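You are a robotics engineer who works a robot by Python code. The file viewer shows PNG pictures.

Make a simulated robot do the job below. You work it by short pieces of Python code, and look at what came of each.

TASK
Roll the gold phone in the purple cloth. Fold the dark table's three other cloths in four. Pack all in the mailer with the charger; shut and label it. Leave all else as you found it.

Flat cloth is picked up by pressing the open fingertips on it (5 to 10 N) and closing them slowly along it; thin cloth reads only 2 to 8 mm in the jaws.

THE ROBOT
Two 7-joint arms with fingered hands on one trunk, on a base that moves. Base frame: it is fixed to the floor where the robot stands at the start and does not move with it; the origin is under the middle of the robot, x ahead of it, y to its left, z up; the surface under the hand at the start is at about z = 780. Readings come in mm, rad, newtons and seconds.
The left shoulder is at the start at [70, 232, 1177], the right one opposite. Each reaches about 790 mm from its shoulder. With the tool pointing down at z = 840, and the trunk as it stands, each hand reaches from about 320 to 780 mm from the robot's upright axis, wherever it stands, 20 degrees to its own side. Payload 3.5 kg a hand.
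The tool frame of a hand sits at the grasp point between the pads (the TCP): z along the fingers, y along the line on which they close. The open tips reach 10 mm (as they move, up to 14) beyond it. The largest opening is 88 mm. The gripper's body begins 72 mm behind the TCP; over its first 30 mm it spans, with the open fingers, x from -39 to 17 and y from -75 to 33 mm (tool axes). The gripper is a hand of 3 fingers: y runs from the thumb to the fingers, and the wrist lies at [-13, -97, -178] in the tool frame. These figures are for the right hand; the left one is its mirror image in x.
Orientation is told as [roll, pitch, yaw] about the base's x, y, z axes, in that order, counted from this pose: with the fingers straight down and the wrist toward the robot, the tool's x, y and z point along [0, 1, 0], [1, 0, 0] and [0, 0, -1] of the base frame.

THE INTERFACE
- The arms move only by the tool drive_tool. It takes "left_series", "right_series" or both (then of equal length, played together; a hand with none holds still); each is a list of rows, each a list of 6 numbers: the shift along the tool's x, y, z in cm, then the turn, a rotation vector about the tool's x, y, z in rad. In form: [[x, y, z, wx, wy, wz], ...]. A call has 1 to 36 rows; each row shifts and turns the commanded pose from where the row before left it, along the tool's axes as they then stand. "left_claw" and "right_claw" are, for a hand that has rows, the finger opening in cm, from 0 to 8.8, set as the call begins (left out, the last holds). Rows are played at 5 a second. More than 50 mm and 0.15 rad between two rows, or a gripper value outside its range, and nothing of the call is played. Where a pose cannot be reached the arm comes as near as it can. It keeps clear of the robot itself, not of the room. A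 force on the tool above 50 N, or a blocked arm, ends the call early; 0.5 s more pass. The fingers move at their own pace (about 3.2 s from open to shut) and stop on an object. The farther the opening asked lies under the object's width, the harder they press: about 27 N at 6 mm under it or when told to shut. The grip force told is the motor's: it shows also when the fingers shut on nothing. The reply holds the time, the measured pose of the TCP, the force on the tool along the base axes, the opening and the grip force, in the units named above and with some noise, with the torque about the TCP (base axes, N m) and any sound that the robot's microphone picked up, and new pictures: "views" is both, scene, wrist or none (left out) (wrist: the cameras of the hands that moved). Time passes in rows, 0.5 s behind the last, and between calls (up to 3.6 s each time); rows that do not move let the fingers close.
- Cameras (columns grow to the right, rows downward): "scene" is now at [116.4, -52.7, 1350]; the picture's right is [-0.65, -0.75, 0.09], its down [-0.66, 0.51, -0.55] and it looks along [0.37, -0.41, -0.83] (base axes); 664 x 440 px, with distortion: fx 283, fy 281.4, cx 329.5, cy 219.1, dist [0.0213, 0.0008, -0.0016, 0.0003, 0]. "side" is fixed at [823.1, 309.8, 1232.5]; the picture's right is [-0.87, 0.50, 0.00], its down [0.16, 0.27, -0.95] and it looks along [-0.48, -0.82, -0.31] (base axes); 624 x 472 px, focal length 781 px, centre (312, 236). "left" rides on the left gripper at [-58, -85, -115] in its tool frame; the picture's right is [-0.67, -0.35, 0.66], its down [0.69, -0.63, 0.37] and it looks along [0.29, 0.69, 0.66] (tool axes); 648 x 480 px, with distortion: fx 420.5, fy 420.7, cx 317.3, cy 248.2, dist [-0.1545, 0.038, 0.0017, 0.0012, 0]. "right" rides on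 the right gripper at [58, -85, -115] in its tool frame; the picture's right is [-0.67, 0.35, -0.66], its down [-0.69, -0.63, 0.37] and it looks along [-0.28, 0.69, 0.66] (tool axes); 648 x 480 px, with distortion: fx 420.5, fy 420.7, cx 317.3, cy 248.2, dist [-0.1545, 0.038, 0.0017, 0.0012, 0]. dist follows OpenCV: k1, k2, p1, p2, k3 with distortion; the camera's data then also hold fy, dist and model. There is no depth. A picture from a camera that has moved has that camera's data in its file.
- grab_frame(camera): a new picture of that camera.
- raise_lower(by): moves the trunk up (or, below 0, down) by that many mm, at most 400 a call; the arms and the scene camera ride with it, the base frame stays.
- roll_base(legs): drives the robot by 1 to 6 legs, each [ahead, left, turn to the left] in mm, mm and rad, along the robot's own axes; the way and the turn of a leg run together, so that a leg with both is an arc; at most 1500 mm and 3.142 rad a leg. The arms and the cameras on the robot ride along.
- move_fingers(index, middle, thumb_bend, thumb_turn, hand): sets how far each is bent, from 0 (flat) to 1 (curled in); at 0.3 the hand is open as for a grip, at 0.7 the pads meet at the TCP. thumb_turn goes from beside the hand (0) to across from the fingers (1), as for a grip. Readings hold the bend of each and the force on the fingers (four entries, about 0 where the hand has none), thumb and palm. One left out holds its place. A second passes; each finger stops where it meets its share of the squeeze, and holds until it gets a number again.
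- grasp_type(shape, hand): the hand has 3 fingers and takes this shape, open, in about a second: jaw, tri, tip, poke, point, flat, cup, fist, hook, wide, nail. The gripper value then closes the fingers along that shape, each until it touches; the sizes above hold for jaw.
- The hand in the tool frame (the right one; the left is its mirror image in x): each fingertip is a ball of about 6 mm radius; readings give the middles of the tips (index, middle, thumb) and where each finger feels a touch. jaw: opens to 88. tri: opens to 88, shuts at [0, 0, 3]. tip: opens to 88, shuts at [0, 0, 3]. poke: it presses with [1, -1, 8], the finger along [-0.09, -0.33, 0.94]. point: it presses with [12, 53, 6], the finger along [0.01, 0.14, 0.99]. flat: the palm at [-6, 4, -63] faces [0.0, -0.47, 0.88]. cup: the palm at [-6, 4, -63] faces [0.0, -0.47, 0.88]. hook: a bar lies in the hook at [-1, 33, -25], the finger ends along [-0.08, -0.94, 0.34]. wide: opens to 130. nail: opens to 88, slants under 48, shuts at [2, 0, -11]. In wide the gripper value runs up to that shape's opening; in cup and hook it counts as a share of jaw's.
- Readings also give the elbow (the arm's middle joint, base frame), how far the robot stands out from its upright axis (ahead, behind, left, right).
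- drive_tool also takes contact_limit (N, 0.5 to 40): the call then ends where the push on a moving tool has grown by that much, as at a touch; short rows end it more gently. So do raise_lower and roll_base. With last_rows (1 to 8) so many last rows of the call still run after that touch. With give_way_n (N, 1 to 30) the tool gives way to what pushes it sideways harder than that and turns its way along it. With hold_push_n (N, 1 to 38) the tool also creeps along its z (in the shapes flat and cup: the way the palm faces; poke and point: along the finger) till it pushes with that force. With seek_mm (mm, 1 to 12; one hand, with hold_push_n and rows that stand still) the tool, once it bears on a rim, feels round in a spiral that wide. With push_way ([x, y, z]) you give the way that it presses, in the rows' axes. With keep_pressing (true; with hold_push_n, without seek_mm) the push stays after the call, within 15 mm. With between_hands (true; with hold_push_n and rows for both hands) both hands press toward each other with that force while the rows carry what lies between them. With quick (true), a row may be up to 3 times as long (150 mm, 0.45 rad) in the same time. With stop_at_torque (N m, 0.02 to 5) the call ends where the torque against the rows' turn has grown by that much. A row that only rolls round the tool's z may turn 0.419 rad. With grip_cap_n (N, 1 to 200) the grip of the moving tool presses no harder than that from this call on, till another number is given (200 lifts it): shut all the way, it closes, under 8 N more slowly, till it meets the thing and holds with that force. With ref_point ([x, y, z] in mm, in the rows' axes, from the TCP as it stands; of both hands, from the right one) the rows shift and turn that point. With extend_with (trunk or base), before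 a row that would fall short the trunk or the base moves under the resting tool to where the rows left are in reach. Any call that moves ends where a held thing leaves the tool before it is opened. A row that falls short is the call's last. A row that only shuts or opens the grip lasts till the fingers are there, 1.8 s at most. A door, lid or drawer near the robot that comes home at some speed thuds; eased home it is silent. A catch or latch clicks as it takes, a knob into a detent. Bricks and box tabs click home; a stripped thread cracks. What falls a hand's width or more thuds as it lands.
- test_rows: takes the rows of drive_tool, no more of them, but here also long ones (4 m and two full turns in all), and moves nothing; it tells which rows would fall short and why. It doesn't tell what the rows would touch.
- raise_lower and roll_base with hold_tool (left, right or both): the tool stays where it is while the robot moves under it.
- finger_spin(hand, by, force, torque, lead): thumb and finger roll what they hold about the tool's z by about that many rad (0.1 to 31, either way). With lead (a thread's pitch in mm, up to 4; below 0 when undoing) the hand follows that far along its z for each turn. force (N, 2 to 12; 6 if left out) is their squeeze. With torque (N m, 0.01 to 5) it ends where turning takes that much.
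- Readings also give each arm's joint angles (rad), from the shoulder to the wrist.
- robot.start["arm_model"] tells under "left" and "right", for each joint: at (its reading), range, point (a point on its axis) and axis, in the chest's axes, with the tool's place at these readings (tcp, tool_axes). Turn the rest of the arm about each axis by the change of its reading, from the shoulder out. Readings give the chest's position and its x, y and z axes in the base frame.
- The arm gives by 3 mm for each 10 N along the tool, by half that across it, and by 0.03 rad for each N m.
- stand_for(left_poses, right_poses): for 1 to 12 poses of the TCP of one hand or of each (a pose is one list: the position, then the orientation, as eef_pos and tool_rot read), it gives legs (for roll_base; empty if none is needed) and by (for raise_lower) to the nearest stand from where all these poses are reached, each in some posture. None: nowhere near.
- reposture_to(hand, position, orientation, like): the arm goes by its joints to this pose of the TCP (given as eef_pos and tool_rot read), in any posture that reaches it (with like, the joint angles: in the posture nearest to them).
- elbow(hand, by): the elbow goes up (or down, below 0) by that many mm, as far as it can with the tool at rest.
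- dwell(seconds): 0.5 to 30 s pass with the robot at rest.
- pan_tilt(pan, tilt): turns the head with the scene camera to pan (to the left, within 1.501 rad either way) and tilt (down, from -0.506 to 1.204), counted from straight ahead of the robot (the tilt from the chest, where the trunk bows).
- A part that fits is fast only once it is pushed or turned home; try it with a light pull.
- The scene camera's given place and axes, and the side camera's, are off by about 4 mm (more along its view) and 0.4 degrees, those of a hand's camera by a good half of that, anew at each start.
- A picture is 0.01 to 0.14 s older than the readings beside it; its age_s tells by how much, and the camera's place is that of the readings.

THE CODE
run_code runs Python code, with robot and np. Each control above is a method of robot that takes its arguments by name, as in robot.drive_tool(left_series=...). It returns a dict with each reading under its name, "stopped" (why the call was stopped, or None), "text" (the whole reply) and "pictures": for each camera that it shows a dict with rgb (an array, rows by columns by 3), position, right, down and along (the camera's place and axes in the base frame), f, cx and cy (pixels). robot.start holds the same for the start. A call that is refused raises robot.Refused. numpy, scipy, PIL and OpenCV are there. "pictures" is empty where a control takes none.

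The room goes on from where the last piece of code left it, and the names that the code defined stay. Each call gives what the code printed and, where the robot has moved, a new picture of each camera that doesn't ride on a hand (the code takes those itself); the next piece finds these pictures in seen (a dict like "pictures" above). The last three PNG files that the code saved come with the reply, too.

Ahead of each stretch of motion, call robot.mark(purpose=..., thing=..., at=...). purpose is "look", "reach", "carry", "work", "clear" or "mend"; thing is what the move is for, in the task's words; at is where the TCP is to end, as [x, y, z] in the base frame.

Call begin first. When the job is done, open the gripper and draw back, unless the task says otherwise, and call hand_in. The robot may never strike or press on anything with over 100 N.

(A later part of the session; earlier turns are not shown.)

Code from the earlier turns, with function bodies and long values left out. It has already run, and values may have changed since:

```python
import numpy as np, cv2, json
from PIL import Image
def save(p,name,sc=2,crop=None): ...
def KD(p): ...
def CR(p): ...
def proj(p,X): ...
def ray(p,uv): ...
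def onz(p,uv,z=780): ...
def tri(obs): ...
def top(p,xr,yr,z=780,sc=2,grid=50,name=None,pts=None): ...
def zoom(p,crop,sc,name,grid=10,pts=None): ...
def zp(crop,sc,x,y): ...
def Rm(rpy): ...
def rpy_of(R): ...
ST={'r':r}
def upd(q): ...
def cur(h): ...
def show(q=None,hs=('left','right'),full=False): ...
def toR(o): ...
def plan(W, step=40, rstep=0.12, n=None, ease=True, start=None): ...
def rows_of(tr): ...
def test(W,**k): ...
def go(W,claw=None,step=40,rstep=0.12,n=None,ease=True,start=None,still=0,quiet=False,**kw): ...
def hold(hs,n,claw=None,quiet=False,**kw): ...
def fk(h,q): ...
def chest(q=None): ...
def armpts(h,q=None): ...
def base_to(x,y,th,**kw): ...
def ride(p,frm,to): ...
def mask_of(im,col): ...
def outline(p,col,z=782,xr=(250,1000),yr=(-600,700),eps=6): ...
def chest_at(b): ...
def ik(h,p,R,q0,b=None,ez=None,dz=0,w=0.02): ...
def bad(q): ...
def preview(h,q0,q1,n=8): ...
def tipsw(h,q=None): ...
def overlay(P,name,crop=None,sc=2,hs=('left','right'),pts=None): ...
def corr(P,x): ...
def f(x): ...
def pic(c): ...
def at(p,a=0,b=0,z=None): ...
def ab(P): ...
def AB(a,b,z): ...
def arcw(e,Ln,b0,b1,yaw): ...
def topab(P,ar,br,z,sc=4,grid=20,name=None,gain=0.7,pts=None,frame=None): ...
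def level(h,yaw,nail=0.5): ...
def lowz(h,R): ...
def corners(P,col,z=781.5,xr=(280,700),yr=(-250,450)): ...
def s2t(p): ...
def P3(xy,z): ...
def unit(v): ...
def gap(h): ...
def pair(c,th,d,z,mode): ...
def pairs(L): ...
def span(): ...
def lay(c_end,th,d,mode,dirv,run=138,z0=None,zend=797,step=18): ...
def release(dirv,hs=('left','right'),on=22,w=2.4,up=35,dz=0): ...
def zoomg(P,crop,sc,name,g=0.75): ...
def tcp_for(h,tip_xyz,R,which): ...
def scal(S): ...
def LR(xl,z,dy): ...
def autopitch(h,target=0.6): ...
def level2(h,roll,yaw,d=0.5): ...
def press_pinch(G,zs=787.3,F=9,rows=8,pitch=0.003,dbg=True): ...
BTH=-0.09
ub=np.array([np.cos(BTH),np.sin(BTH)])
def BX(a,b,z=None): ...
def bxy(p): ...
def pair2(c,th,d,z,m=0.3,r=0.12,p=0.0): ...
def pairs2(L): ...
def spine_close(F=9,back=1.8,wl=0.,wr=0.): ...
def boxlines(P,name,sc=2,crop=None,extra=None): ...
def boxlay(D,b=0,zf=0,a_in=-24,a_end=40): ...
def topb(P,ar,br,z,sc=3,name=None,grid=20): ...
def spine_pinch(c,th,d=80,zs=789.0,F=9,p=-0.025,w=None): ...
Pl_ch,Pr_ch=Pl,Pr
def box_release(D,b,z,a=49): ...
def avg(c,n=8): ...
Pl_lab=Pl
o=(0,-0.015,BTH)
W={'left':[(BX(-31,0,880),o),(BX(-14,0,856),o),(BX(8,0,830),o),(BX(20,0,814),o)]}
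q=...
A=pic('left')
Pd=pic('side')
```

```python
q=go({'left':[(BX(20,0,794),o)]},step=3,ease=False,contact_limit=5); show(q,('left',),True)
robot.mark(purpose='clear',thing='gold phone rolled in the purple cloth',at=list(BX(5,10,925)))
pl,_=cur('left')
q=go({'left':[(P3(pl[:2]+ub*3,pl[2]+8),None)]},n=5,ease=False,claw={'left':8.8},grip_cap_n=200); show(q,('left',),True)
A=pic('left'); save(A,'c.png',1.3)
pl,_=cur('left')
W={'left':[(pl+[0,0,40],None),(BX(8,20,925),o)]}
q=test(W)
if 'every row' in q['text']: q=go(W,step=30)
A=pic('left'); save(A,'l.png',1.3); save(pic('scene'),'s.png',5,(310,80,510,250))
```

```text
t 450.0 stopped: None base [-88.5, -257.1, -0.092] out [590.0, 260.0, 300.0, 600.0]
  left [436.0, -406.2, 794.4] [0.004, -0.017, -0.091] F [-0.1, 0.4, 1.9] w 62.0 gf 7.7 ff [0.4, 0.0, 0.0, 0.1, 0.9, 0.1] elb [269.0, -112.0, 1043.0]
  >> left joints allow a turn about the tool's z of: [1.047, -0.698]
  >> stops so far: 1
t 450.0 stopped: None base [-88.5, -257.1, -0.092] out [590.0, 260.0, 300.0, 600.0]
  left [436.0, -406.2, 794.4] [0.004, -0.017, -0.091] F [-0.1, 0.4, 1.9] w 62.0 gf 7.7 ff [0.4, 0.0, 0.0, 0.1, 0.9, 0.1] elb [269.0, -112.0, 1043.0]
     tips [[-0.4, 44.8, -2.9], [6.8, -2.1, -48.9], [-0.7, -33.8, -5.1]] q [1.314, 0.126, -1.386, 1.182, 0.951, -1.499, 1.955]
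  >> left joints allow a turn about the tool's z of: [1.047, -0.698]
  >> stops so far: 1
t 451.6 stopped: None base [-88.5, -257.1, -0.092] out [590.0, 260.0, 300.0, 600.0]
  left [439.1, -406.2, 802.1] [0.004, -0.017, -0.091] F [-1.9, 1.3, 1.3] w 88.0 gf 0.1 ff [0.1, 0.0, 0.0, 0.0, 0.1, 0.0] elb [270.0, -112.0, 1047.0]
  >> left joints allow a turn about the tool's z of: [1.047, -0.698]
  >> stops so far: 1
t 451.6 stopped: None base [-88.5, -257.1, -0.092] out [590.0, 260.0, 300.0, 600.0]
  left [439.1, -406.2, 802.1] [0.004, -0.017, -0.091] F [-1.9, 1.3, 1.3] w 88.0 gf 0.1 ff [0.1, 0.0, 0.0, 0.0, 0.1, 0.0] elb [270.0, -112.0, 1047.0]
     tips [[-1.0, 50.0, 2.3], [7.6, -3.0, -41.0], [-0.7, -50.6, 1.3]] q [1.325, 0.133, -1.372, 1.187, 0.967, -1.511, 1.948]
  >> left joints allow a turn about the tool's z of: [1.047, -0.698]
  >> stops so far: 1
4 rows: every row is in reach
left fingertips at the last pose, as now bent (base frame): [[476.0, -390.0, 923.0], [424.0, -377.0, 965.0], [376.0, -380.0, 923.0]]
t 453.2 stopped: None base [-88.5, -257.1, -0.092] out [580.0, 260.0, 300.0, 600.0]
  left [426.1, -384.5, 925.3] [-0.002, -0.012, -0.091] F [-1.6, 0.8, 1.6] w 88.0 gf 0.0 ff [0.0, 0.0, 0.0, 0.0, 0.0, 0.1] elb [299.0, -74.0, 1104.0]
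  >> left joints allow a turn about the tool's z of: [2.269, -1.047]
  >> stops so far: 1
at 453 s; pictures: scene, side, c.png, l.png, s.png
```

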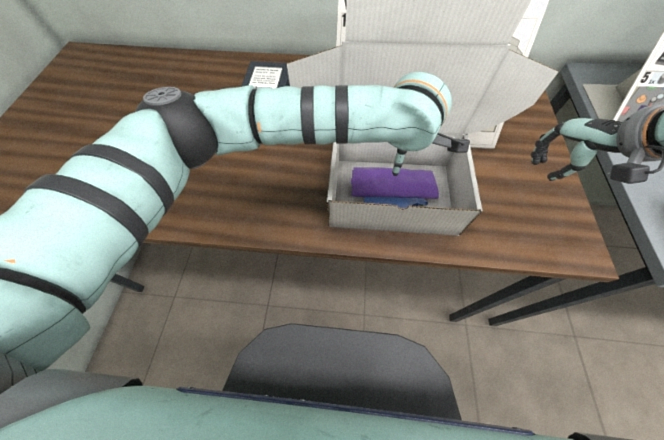

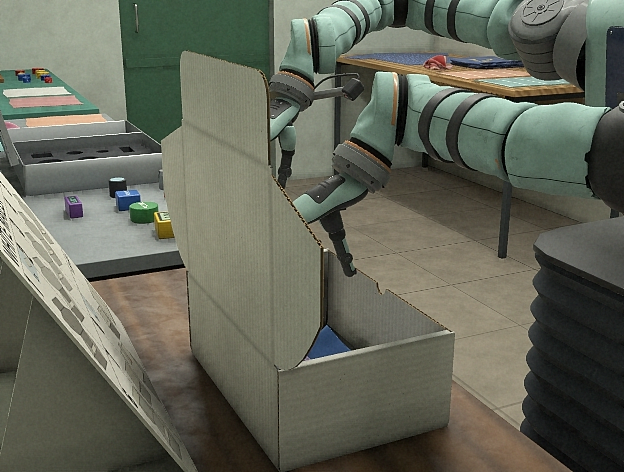

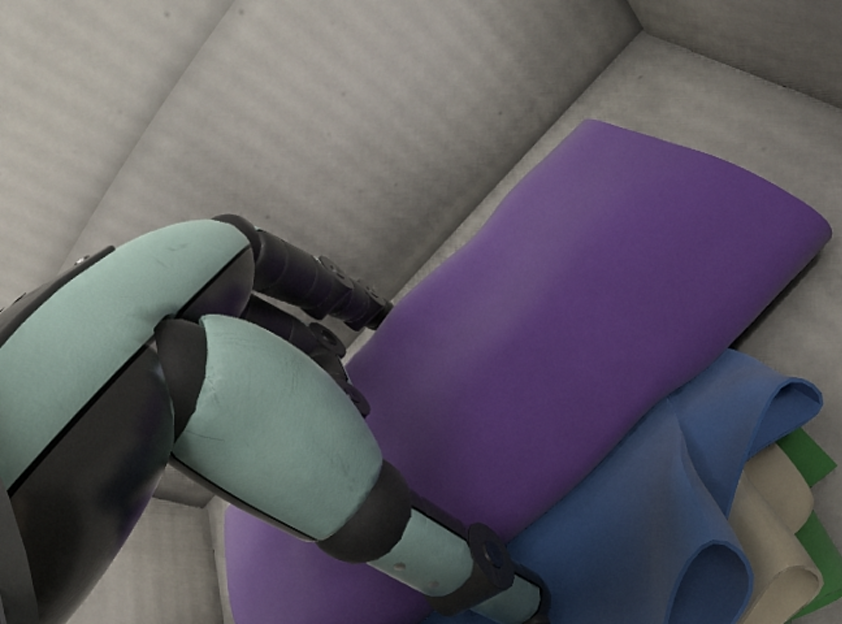

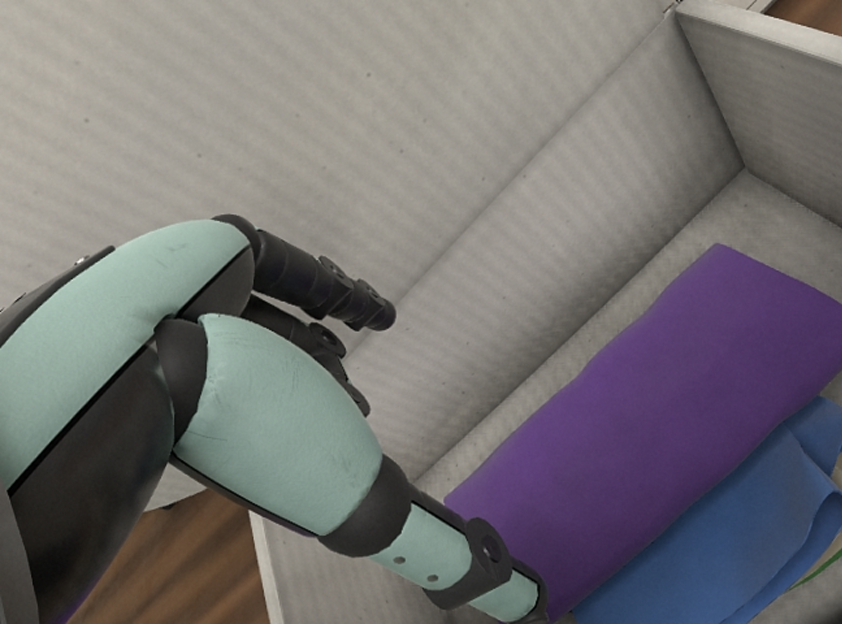

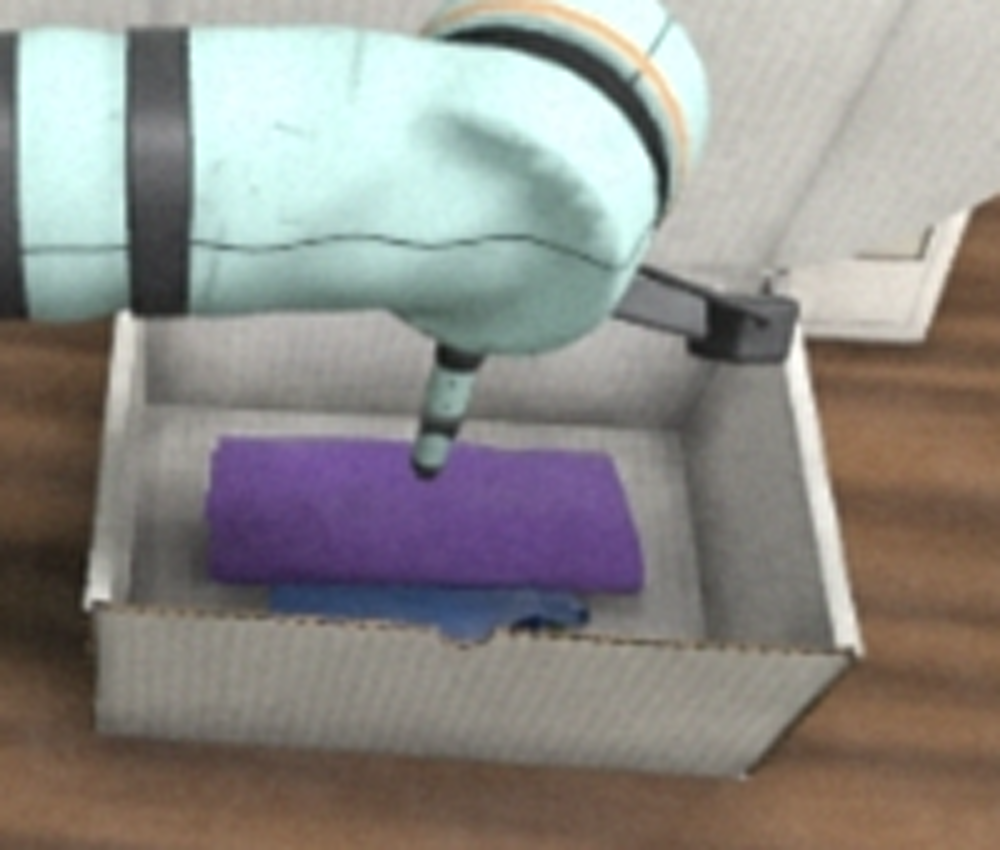

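```python
ims=[]
for P in (Pl_lab,Pl_ch,Pr_ch):
    ims.append(np.vstack([top(P,(750,850),(-270,-130),z,3,grid=20) for z in (781,803)]))
Image.fromarray(np.hstack(ims)).save('t.png')
zoom(Pl_lab,(295,0,395,85),8,'a.png'); zoom(Pl_ch,(160,35,250,120),8,'b.png')
for b in [(35,-250,-0.35),(35,-250,-0.5),(30,-290,-0.4),(25,-300,-0.5)]:
    print(b,ik('left',(797,-197,793),(0,-0.05,-0.3),ST['r']['left_joint angles'],b=b))
```

```text
(35, -250, -0.35) {'q': array([ 1.15,  0.74, -1.17,  0.81,  1.23, -0.71,  0.74]), 'err': 0.0, 'rerr': 0.0, 'elb': array([ 465.,  -19., 1061.]), 'wr': array([ 700., -154.,  966.]), 'mg': np.float64(0.77), 'j': 4}
(35, -250, -0.5) {'q': array([ 1.05,  1.03, -1.23,  1.08,  1.15, -0.68,  0.99]), 'err': 0.0, 'rerr': 0.0, 'elb': array([ 489.,    4., 1080.]), 'wr': array([ 700., -154.,  966.]), 'mg': np.float64(1.04), 'j': 4}
(30, -290, -0.4) {'q': array([ 1.06,  0.91, -1.13,  0.91,  1.26, -0.68,  0.71]), 'err': 0.0, 'rerr': 0.0, 'elb': array([ 463.,  -26., 1065.]), 'wr': array([ 700., -154.,  966.]), 'mg': np.float64(0.88), 'j': 4}
(25, -300, -0.5) {'q': array([ 0.97,  1.09, -1.15,  1.04,  1.26, -0.62,  0.78]), 'err': 0.0, 'rerr': 0.0, 'elb': array([ 471.,  -23., 1079.]), 'wr': array([ 700., -154.,  966.]), 'mg': np.float64(1.0), 'j': 4}
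at 453 s; pictures: t.png, a.png, b.png
```

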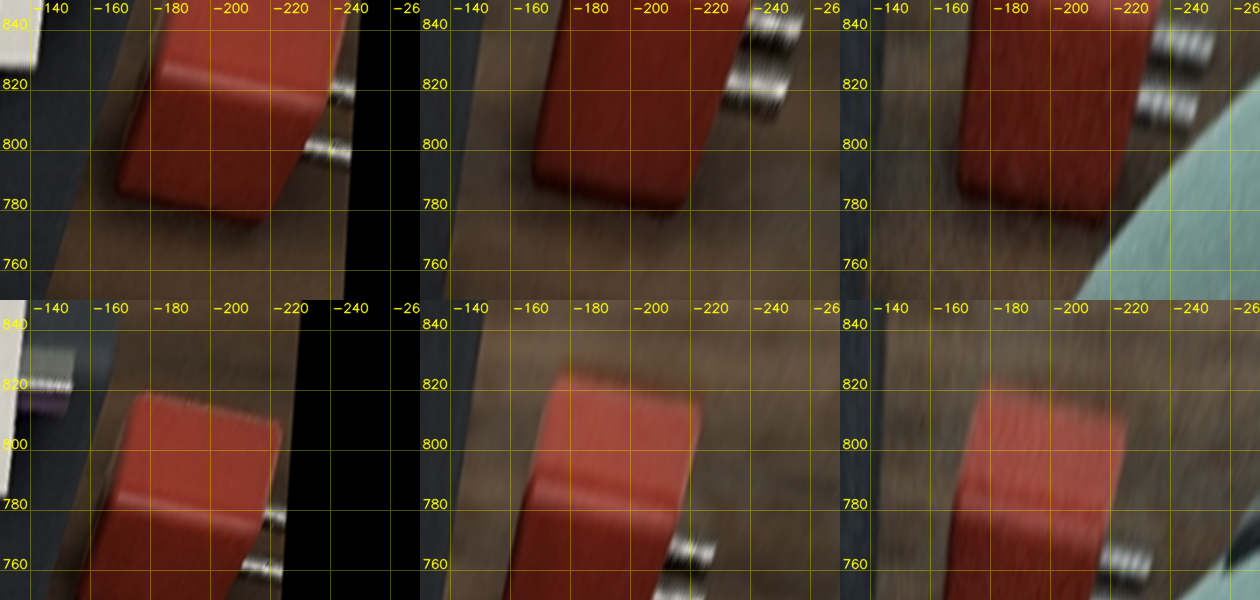

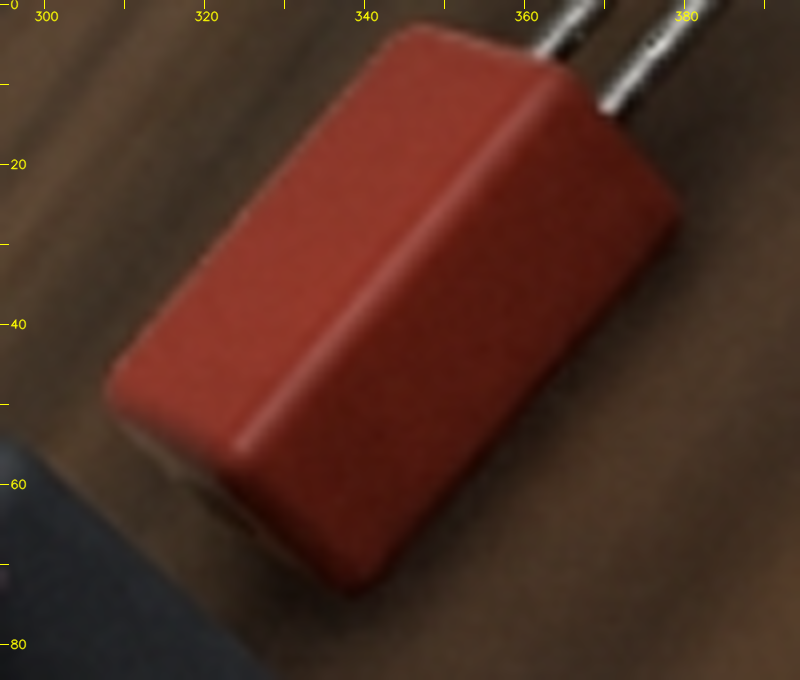

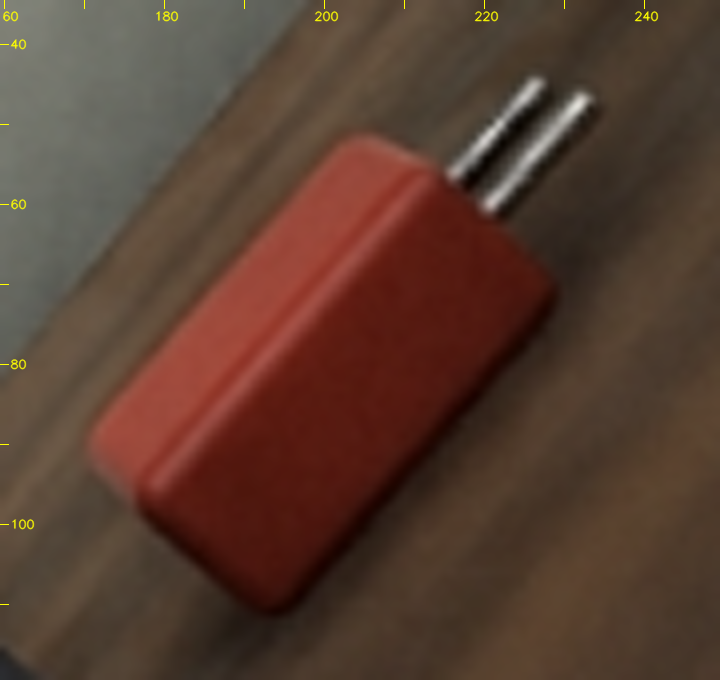

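```python
SC=(35,-255,-0.40); b0=ST['r']['robot x, y, heading']
CH=np.array([797.3,-195.5]); tp=ride(np.array([765,-170,905.]),SC,b0); yw=-0.19-(SC[2]-b0[2]); print(tp,yw)
robot.mark(purpose='reach',thing='charger',at=[797,-195,792])
W={'left':[((430,-220,935),(0,0,-0.06)),((470,-70,925),(0,0,0.03)),(tp,(0,0,yw))]}
q=test(W)
if 'every row' in q['text']:
    q=go(W,step=42)
    if not bad(q): q=base_to(*SC)
A=pic('left'); save(A,'l.png',1.3); save(pic('scene'),'s.png',2)
```

```text
[581.37946528  45.20200461 905.        ] 0.11800000000000005
15 rows: every row is in reach
left fingertips at the last pose, as now bent (base frame): [[632.0, 50.0, 901.0], [578.0, 52.0, 943.0], [532.0, 39.0, 902.0]]
t 456.9 stopped: None base [-88.5, -257.1, -0.092] out [690.0, 260.0, 520.0, 600.0]
  left [581.9, 45.2, 902.8] [-0.002, 0.002, 0.119] F [-0.2, 1.1, 2.7] w 88.0 gf 0.1 ff [0.0, 0.0, 0.1, 0.0, 0.0, 0.0] elb [224.0, 171.0, 1117.0]
  >> left joints allow a turn about the tool's z of: [1.222, -1.571]
  >> stops so far: 1
t 458.9 stopped: None base [36.4, -259.6, -0.394] out [690.0, 260.0, 520.0, 600.0]
  left [765.6, -167.5, 903.0] [-0.004, 0.002, -0.187] F [-0.3, 1.5, 1.8] w 88.0 gf 0.0 ff [0.0, 0.1, 0.1, 0.0, 0.0, 0.0] elb [462.0, 61.0, 1117.0]
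  right [343.9, -730.9, 965.5] [0.0, 0.002, -0.009] F [-1.3, -0.4, -0.2] w 22.8 gf 0.0 ff [0.1, 0.0, 0.0, 0.0, 0.1, 0.0] elb [-31.0, -799.0, 1207.0]
  >> stops so far: 1
at 459 s; pictures: scene, side, l.png, s.png
```

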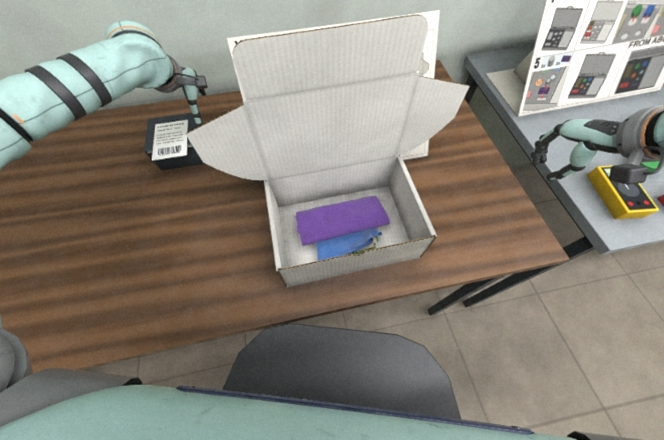

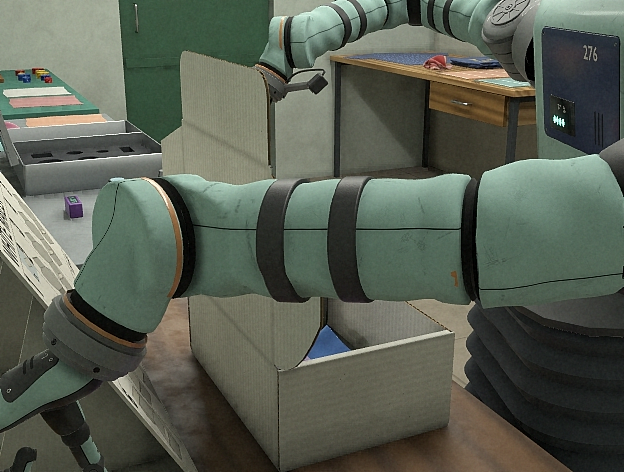

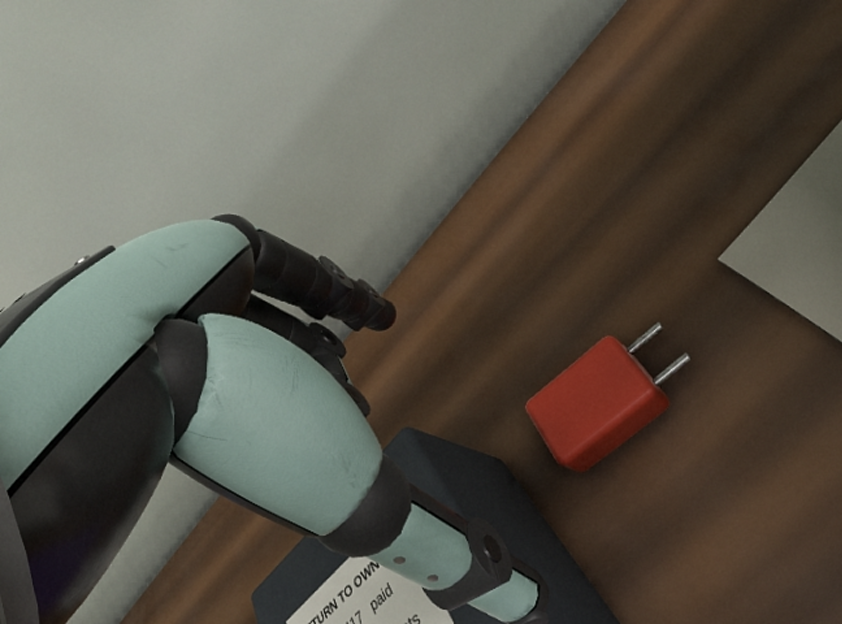

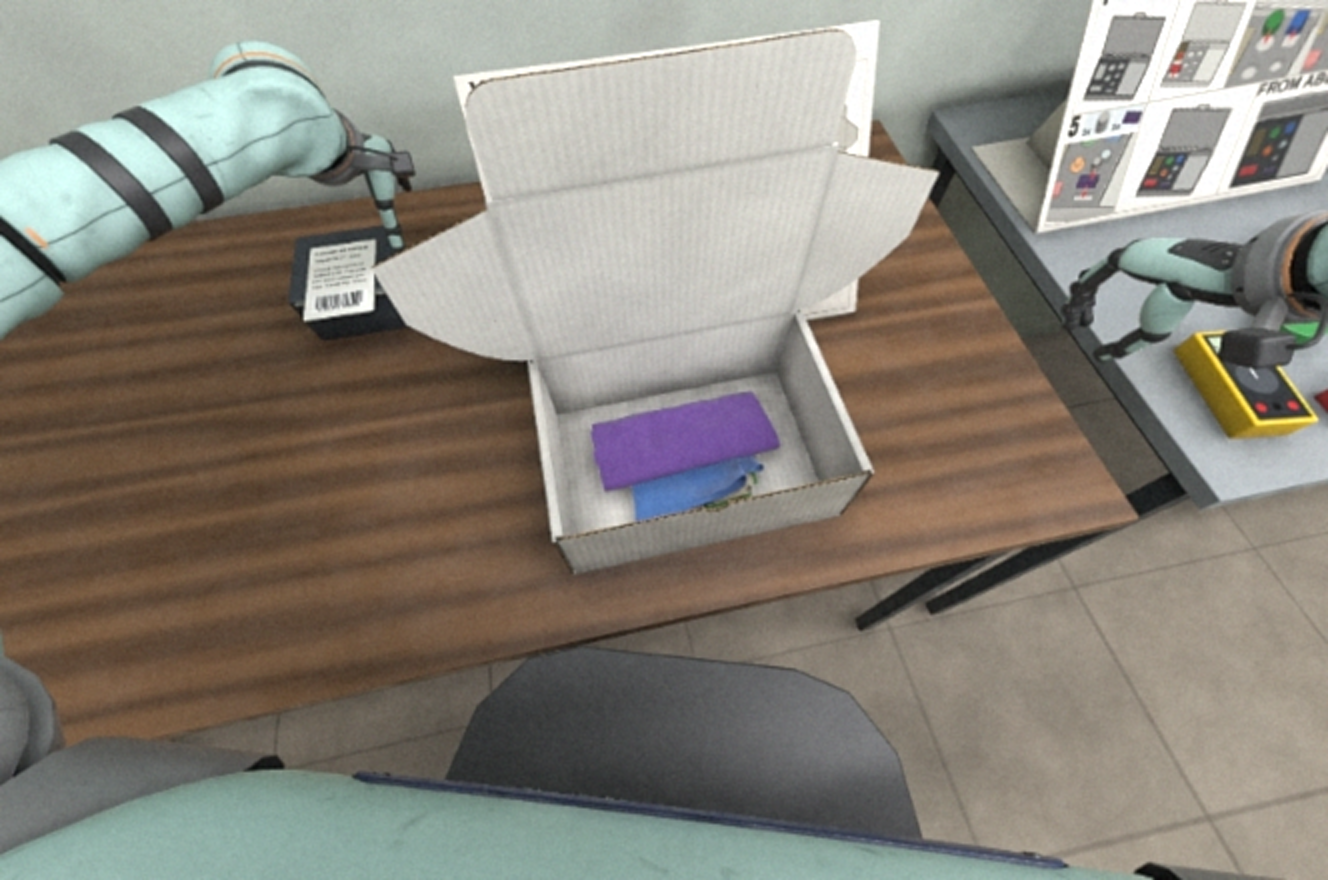

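```python
S_lid=avg('scene'); A_ch=A
c=onz(A,np.array([(526,408),(610,335),(660,390),(563,463)])/1.3,803); print(c.round(1),c.mean(0))
print('stand foot corner',onz(A,[(718/1.3,259/1.3)],782).round(), 'disp top corner',tri([(A,(500/1.3,461/1.3)),(Pl_lab,(443/1.5,82/1.5))]))
CH=(CH+c.mean(0)[:2])/2
q=upd(robot.grasp_type(shape='jaw',hand='left'))
o=(0,0,-0.19)
W={'left':[(P3(CH+[-6,2],865),o),(P3(CH,830),o),(P3(CH,812),o)]}
q=test({'left':W['left']+[(P3(CH,791),o)]})
if 'every row' in q['text']: q=go(W,step=22,claw={'left':5.8})
A=pic('left'); save(A,'l.png',1.3); print(tipsw('left').round(1))
```

```text
[[ 810.5 -172.4  803. ]
 [ 800.2 -222.1  803. ]
 [ 766.2 -215.9  803. ]
 [ 778.5 -166.7  803. ]] [ 788.86173779 -194.27879516  803.        ]
stand foot corner [[ 793. -280.  782.]] disp top corner (array([ 789.4, -153.7,  823. ]), [1.8, 1.8])
4 rows: every row is in reach
left fingertips at the last pose, as now bent (base frame): [[839.0, -209.0, 788.0], [838.0, -194.0, 788.0], [744.0, -185.0, 790.0]]
t 461.4 stopped: None base [36.3, -259.5, -0.394] out [730.0, 260.0, 470.0, 600.0]
  left [793.3, -194.8, 811.6] [-0.004, 0.004, -0.187] F [0.3, 0.5, 0.8] w 58.8 gf 0.1 ff [0.0, 0.0, 0.0, 0.0, 0.1, 0.0] elb [470.0, -4.0, 1066.0]
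  >> left joints allow a turn about the tool's z of: [0.698, -1.047]
  >> stops so far: 1
[[ 826.9 -206.3  808.1]
 [ 828.8 -192.6  808.5]
 [ 757.9 -188.3  808.5]]
at 461 s; pictures: scene, side, l.png
```

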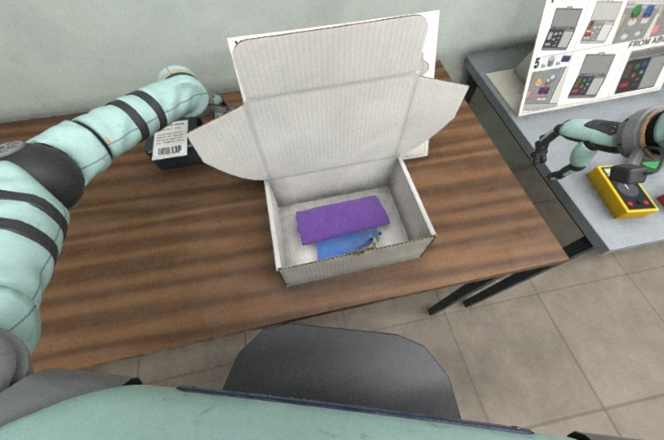

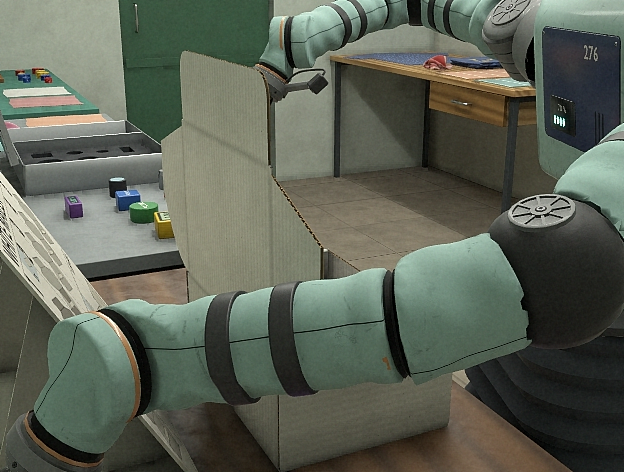

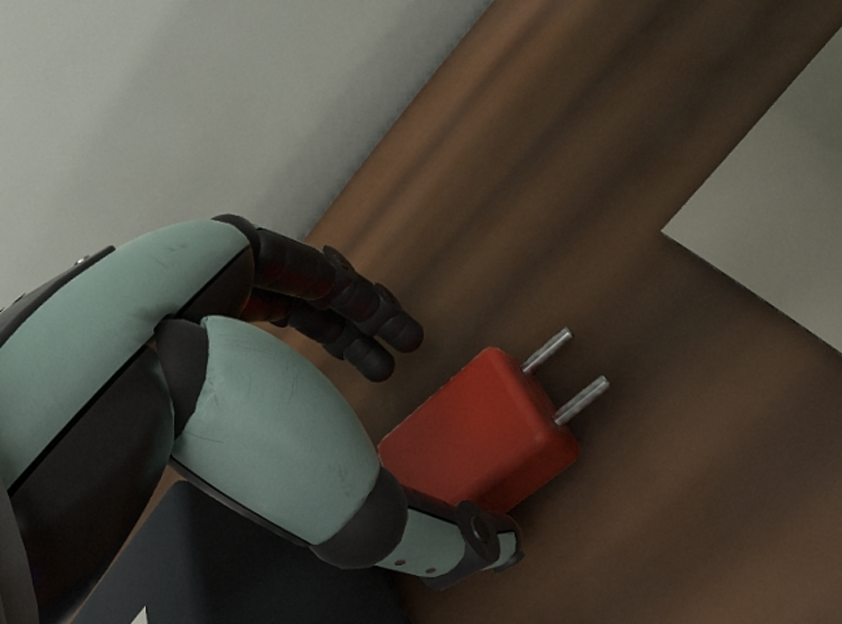

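```python
c=onz(A,np.array([(378,447),(492,346),(547,427)])/1.3,803); print(c.round(1)); cc=(c[0]+c[2])/2; print(cc)
print(tri([(A,(492/1.3,346/1.3)),(A_ch,(610/1.3,335/1.3))]))
W={'left':[(P3(cc[:2],805),o),(P3(cc[:2],793.5),o)]}
if np.linalg.norm(cc[:2]-cur('left')[0][:2])<9:
    q=go(W,step=9)
    q=hold(('left',),6,claw={'left':2.4},grip_cap_n=15)
    robot.mark(purpose='carry',thing='charger',at=list(BX(-50,95,800)))
    if q['left_grip_width']>28:
        q=go({'left':[(P3(cc[:2],830),o),(P3(cc[:2]+[-8,5],875),o),((760,-165,925),o)]},step=26); show(q,('left',),True)
A=pic('left'); save(A,'l.png',1.3)
```

```text
[[ 812.4 -172.5  803. ]
 [ 801.3 -221.6  803. ]
 [ 770.3 -215.9  803. ]]
[ 791.30603826 -194.18865204  803.        ]
(array([ 798.2, -222. ,  806.5]), [0.2, 0.2])
t 462.4 stopped: None base [36.3, -259.5, -0.394] out [730.0, 260.0, 460.0, 600.0]
  left [791.5, -194.0, 793.7] [0.005, -0.005, -0.195] F [-0.5, 0.6, 2.7] w 58.8 gf 0.1 ff [0.0, 0.0, 0.0, 0.0, 0.0, 0.0] elb [468.0, -7.0, 1057.0]
  >> left joints allow a turn about the tool's z of: [0.698, -1.047]
  >> stops so far: 1
t 464.5 stopped: None base [36.3, -259.5, -0.394] out [720.0, 260.0, 460.0, 600.0]
  left [791.6, -194.1, 793.8] [0.005, -0.007, -0.195] F [-0.4, 0.6, 2.6] w 29.8 gf 15.1 ff [8.8, 5.4, 0.0, 0.0, 14.2, 0.1] elb [468.0, -7.0, 1057.0]
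     tips [[-3.9, 19.9, 2.9], [9.8, 19.8, 3.0], [0.1, -22.4, 2.8]] q [1.061, 0.831, -1.042, 0.956, 1.112, -0.887, 0.977]
  >> left joints allow a turn about the tool's z of: [0.698, -1.047]
  >> stops so far: 1
t 466.3 stopped: None base [36.3, -259.5, -0.394] out [680.0, 260.0, 530.0, 600.0]
  left [759.0, -165.3, 925.4] [-0.002, 0.002, -0.187] F [0.3, 0.0, -0.1] w 29.8 gf 15.1 ff [8.8, 5.4, 0.1, 0.0, 14.3, 0.0] elb [460.0, 68.0, 1128.0]
  >> left joints allow a turn about the tool's z of: [1.396, -1.745]
  >> stops so far: 1
t 466.3 stopped: None base [36.3, -259.5, -0.394] out [680.0, 260.0, 530.0, 600.0]
  left [759.0, -165.3, 925.4] [-0.002, 0.002, -0.187] F [0.3, 0.0, -0.1] w 29.8 gf 15.1 ff [8.8, 5.4, 0.1, 0.0, 14.3, 0.0] elb [460.0, 68.0, 1128.0]
     tips [[-3.9, 19.9, 2.9], [9.8, 19.8, 3.0], [0.1, -22.4, 2.8]] q [1.122, 1.166, -0.986, 1.429, 1.332, -1.208, 1.173]
  >> left joints allow a turn about the tool's z of: [1.396, -1.745]
  >> stops so far: 1
at 466 s; pictures: scene, side, l.png
```

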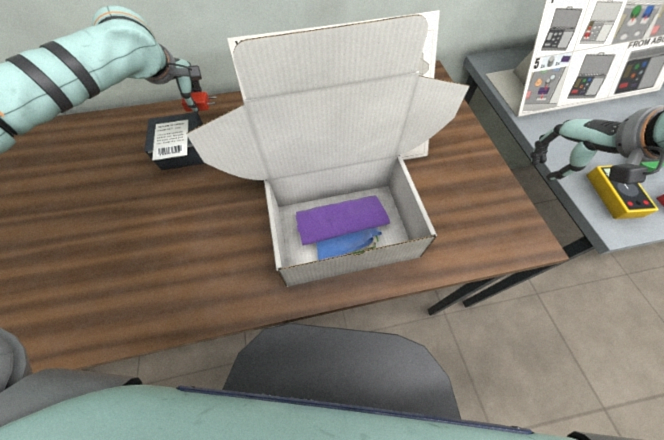

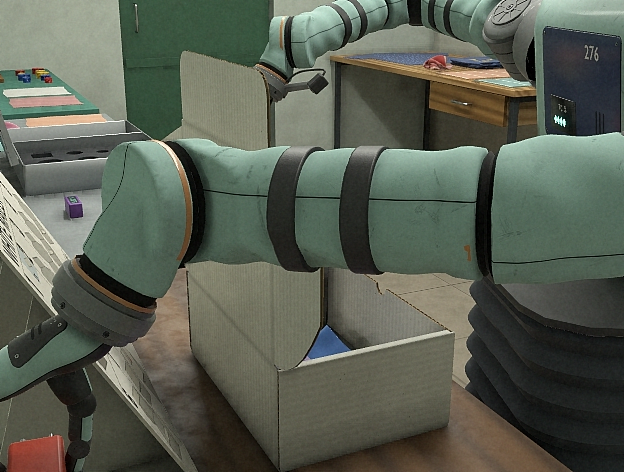

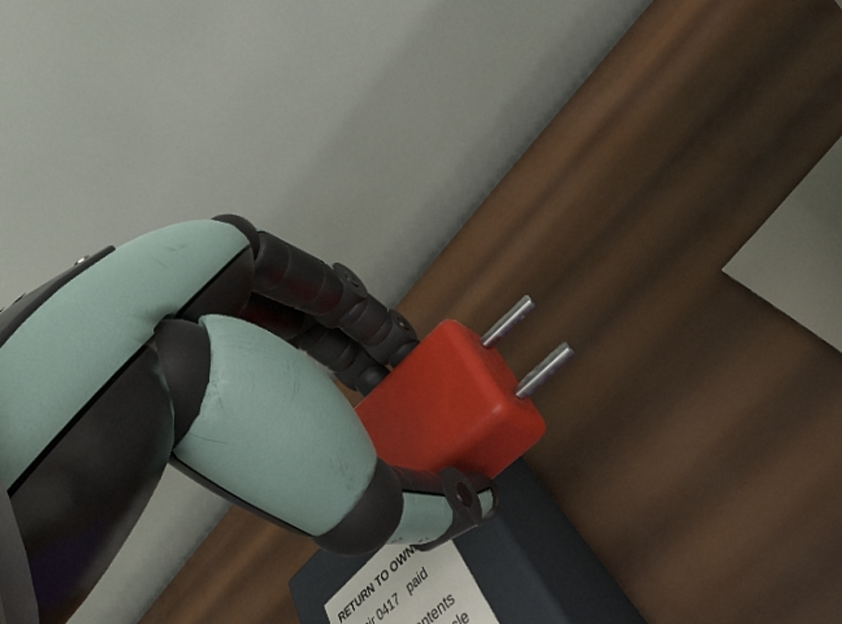

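```python
print('grey stand corner',onz(S_lid,[(520,115)],781).round(),'grey table corner',onz(S_lid,[(604,252)],781).round())
SD=(-52,-362,-0.09)
robot.mark(purpose='carry',thing='charger',at=list(BX(-38,30,812)))
q=base_to(*SD)
W={'left':[((470,-120,935),(0,0.05,0.0)),(BX(-20,130,935),(0,0.1,-0.06)),(BX(-36,32,905),(0,0.13,BTH))]}
q=test({'left':W['left']+[(BX(-38,30,808),None)]})
if 'every row' in q['text']: q=go(W,step=36)
A=pic('left'); save(A,'l.png',1.3); Ps=pic('scene'); save(Ps,'s.png',2); Pd=pic('side'); zoom(Pd,(260,150,480,400),4,'d.png')
```

```text
grey stand corner [[ 604. -980.  781.]] grey table corner [[ 205. -902.  781.]]
t 468.2 stopped: None base [-50.9, -363.0, -0.093] out [680.0, 260.0, 530.0, 600.0]
  left [609.6, -53.8, 925.3] [-0.002, 0.003, 0.119] F [-0.1, 0.9, 0.8] w 28.2 gf 15.3 ff [9.1, 5.6, 0.0, 0.0, 14.7, 0.0] elb [254.0, 78.9, 1128.0]
  right [383.4, -718.3, 965.2] [0.0, 0.002, 0.297] F [0.4, -0.5, -1.0] w 22.8 gf 0.0 ff [0.1, 0.1, 0.0, 0.1, 0.1, 0.0] elb [47.0, -896.0, 1206.0]
  >> stops so far: 1
16 rows: every row is in reach
left fingertips at the last pose, as now bent (base frame): [[399.0, -377.0, 803.0], [401.0, -363.0, 803.0], [357.0, -367.0, 808.0]]
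t 472.2 stopped: None base [-50.8, -363.0, -0.093] out [520.0, 260.0, 380.0, 600.0]
  left [383.4, -368.2, 905.6] [-0.003, 0.133, -0.091] F [1.3, -0.5, 1.4] w 28.2 gf 14.6 ff [9.3, 5.0, 0.0, 0.0, 14.2, 0.1] elb [326.0, -60.0, 1103.0]
  >> left joints allow a turn about the tool's z of: [2.793, -0.524]
  >> stops so far: 1
at 472 s; pictures: scene, side, l.png, s.png, d.png
```

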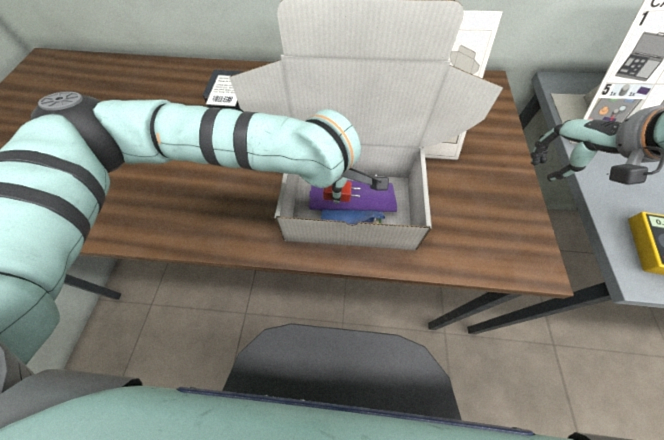

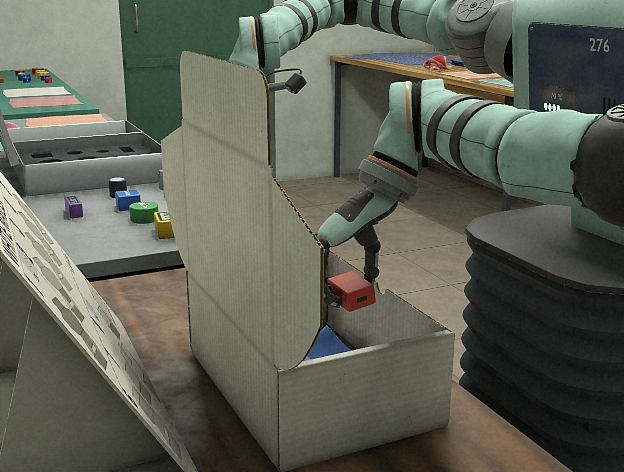

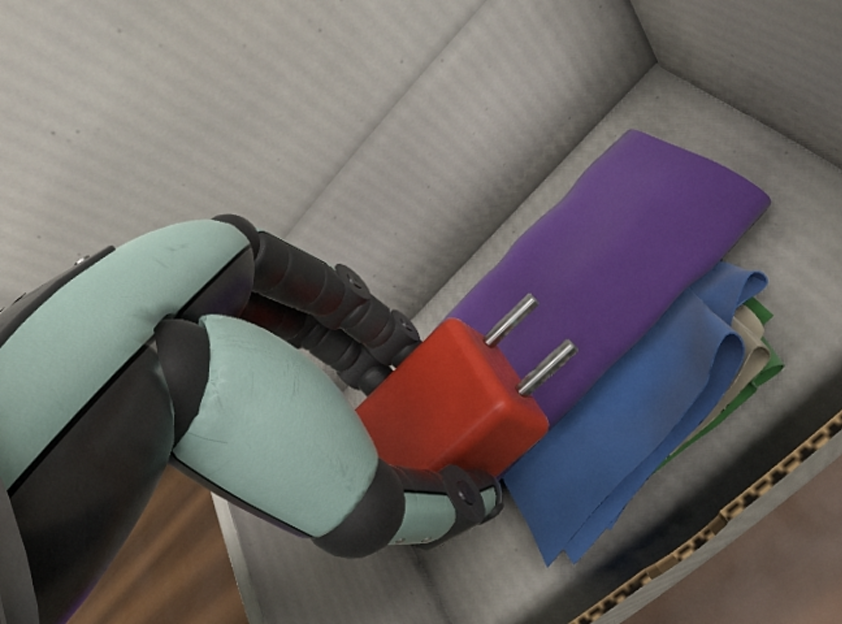

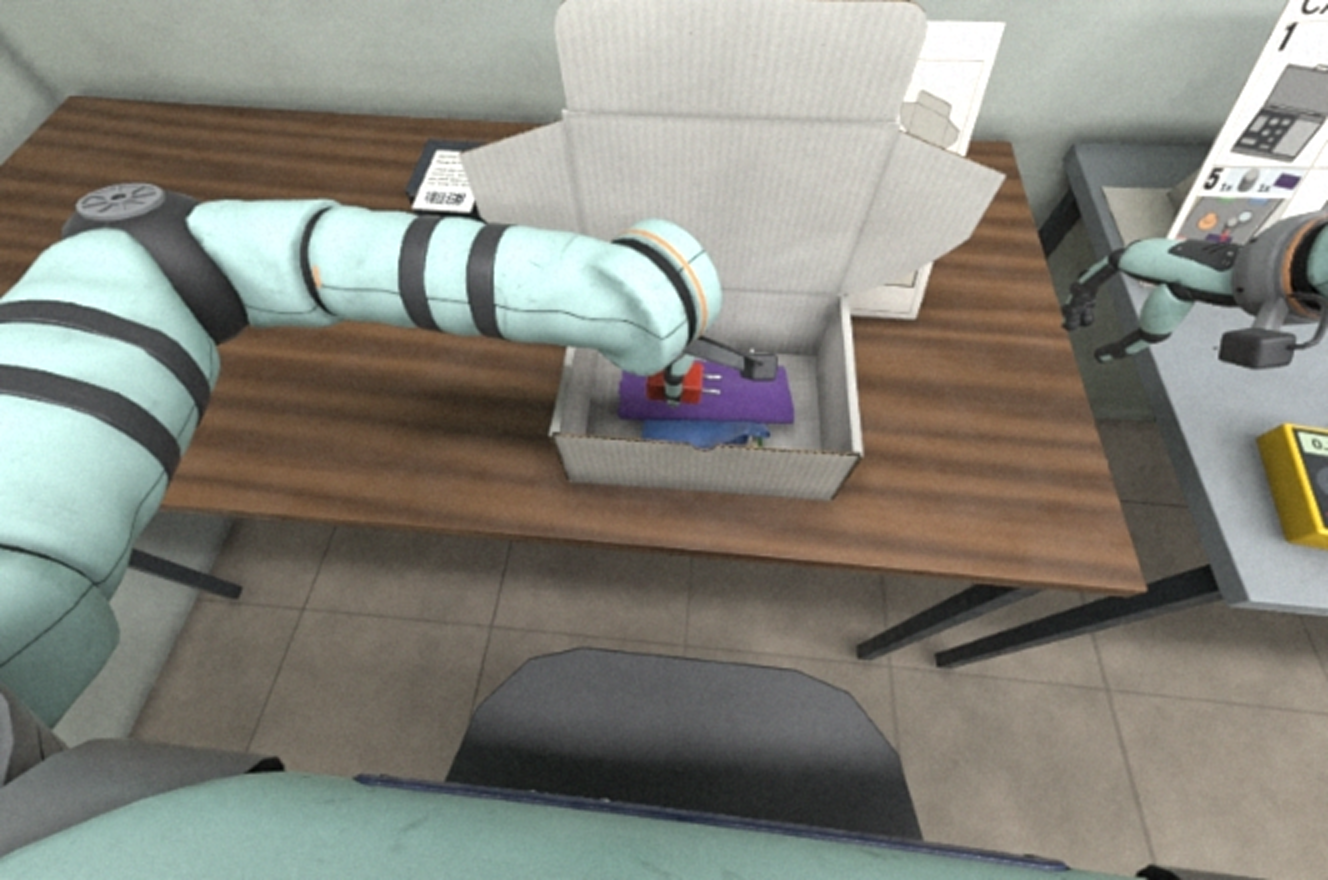

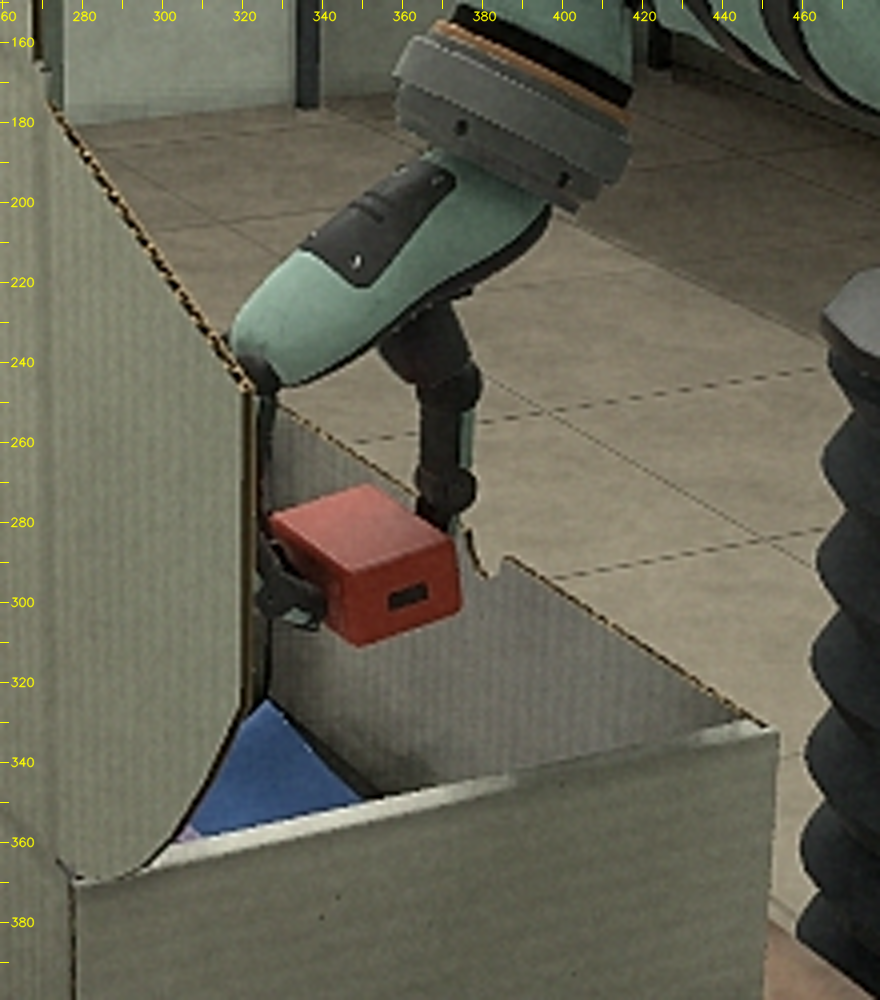

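```python
Image.fromarray(np.vstack([topb(A,(-100,110),(-150,150),800),topb(scal(S_lid),(-100,110),(-150,150),800)])).save('t.png')
```

```text
at 472 s; pictures: t.png
```

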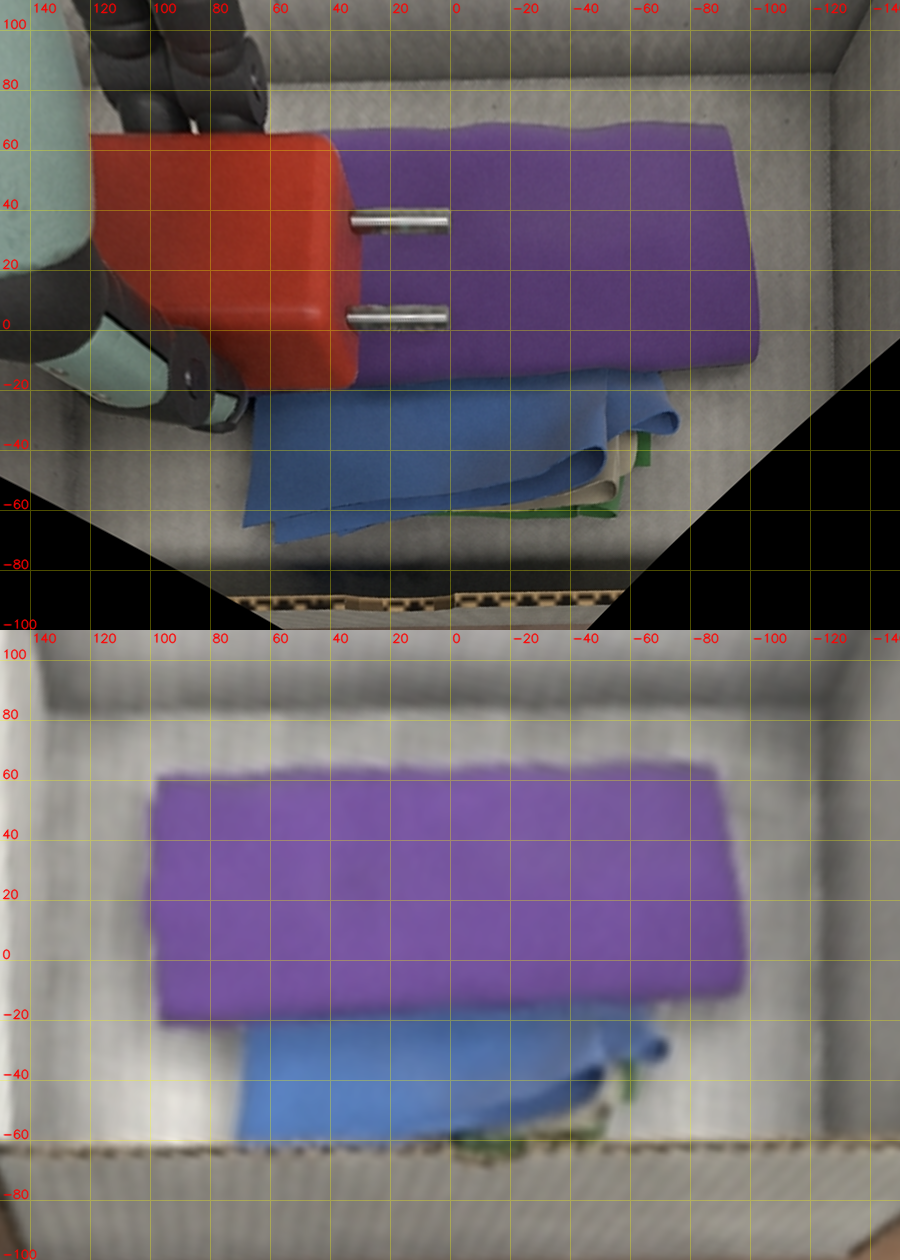

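```python
o=(0,0.22,BTH)
W={'left':[(BX(-46,0,875),o),(BX(-47,-12,835),o),(BX(-47,-12,822),o)]}
q=test({'left':W['left']+[(BX(-47,-12,810),o)]})
if 'every row' in q['text']:
    q=go(W,step=18)
    q=go({'left':[(BX(-47,-12,811),o)]},step=4,ease=False,contact_limit=5); show(q,('left',),True)
A=pic('left'); save(A,'l.png',1.3); Pd=pic('side'); zoom(Pd,(260,200,480,400),4,'d.png')
```

```text
4 rows: every row is in reach
left fingertips at the last pose, as now bent (base frame): [[385.0, -418.0, 801.0], [388.0, -404.0, 802.0], [344.0, -410.0, 813.0]]
t 473.9 stopped: None base [-50.8, -363.0, -0.093] out [520.0, 260.0, 330.0, 600.0]
  left [368.0, -411.2, 821.6] [0.002, 0.216, -0.091] F [0.0, -0.3, 0.4] w 28.4 gf 14.8 ff [8.9, 5.3, 0.1, 0.0, 14.3, 0.2] elb [317.0, -107.0, 1050.0]
  >> left joints allow a turn about the tool's z of: [3.491, -1.047]
  >> stops so far: 1
t 475.1 stopped: None base [-50.8, -363.0, -0.093] out [520.0, 260.0, 330.0, 600.0]
  left [368.6, -411.8, 811.5] [0.002, 0.223, -0.091] F [-0.1, -0.1, 2.0] w 27.6 gf 14.9 ff [9.9, 4.9, 0.1, 0.0, 14.7, 0.1] elb [314.0, -108.0, 1044.0]
  >> left joints allow a turn about the tool's z of: [3.142, -0.698]
  >> stops so far: 1
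t 475.1 stopped: None base [-50.8, -363.0, -0.093] out [520.0, 260.0, 330.0, 600.0]
  left [368.6, -411.8, 811.5] [0.002, 0.223, -0.091] F [-0.1, -0.1, 2.0] w 27.6 gf 14.9 ff [9.9, 4.9, 0.1, 0.0, 14.7, 0.1] elb [314.0, -108.0, 1044.0]
     tips [[-5.7, 18.4, 3.6], [9.7, 18.7, 4.4], [-0.6, -23.7, 3.2]] q [1.223, 0.457, -1.358, 1.794, 1.281, -1.813, 2.18]
  >> left joints allow a turn about the tool's z of: [3.142, -0.698]
  >> stops so far: 1
at 476 s; pictures: scene, side, l.png, d.png
```

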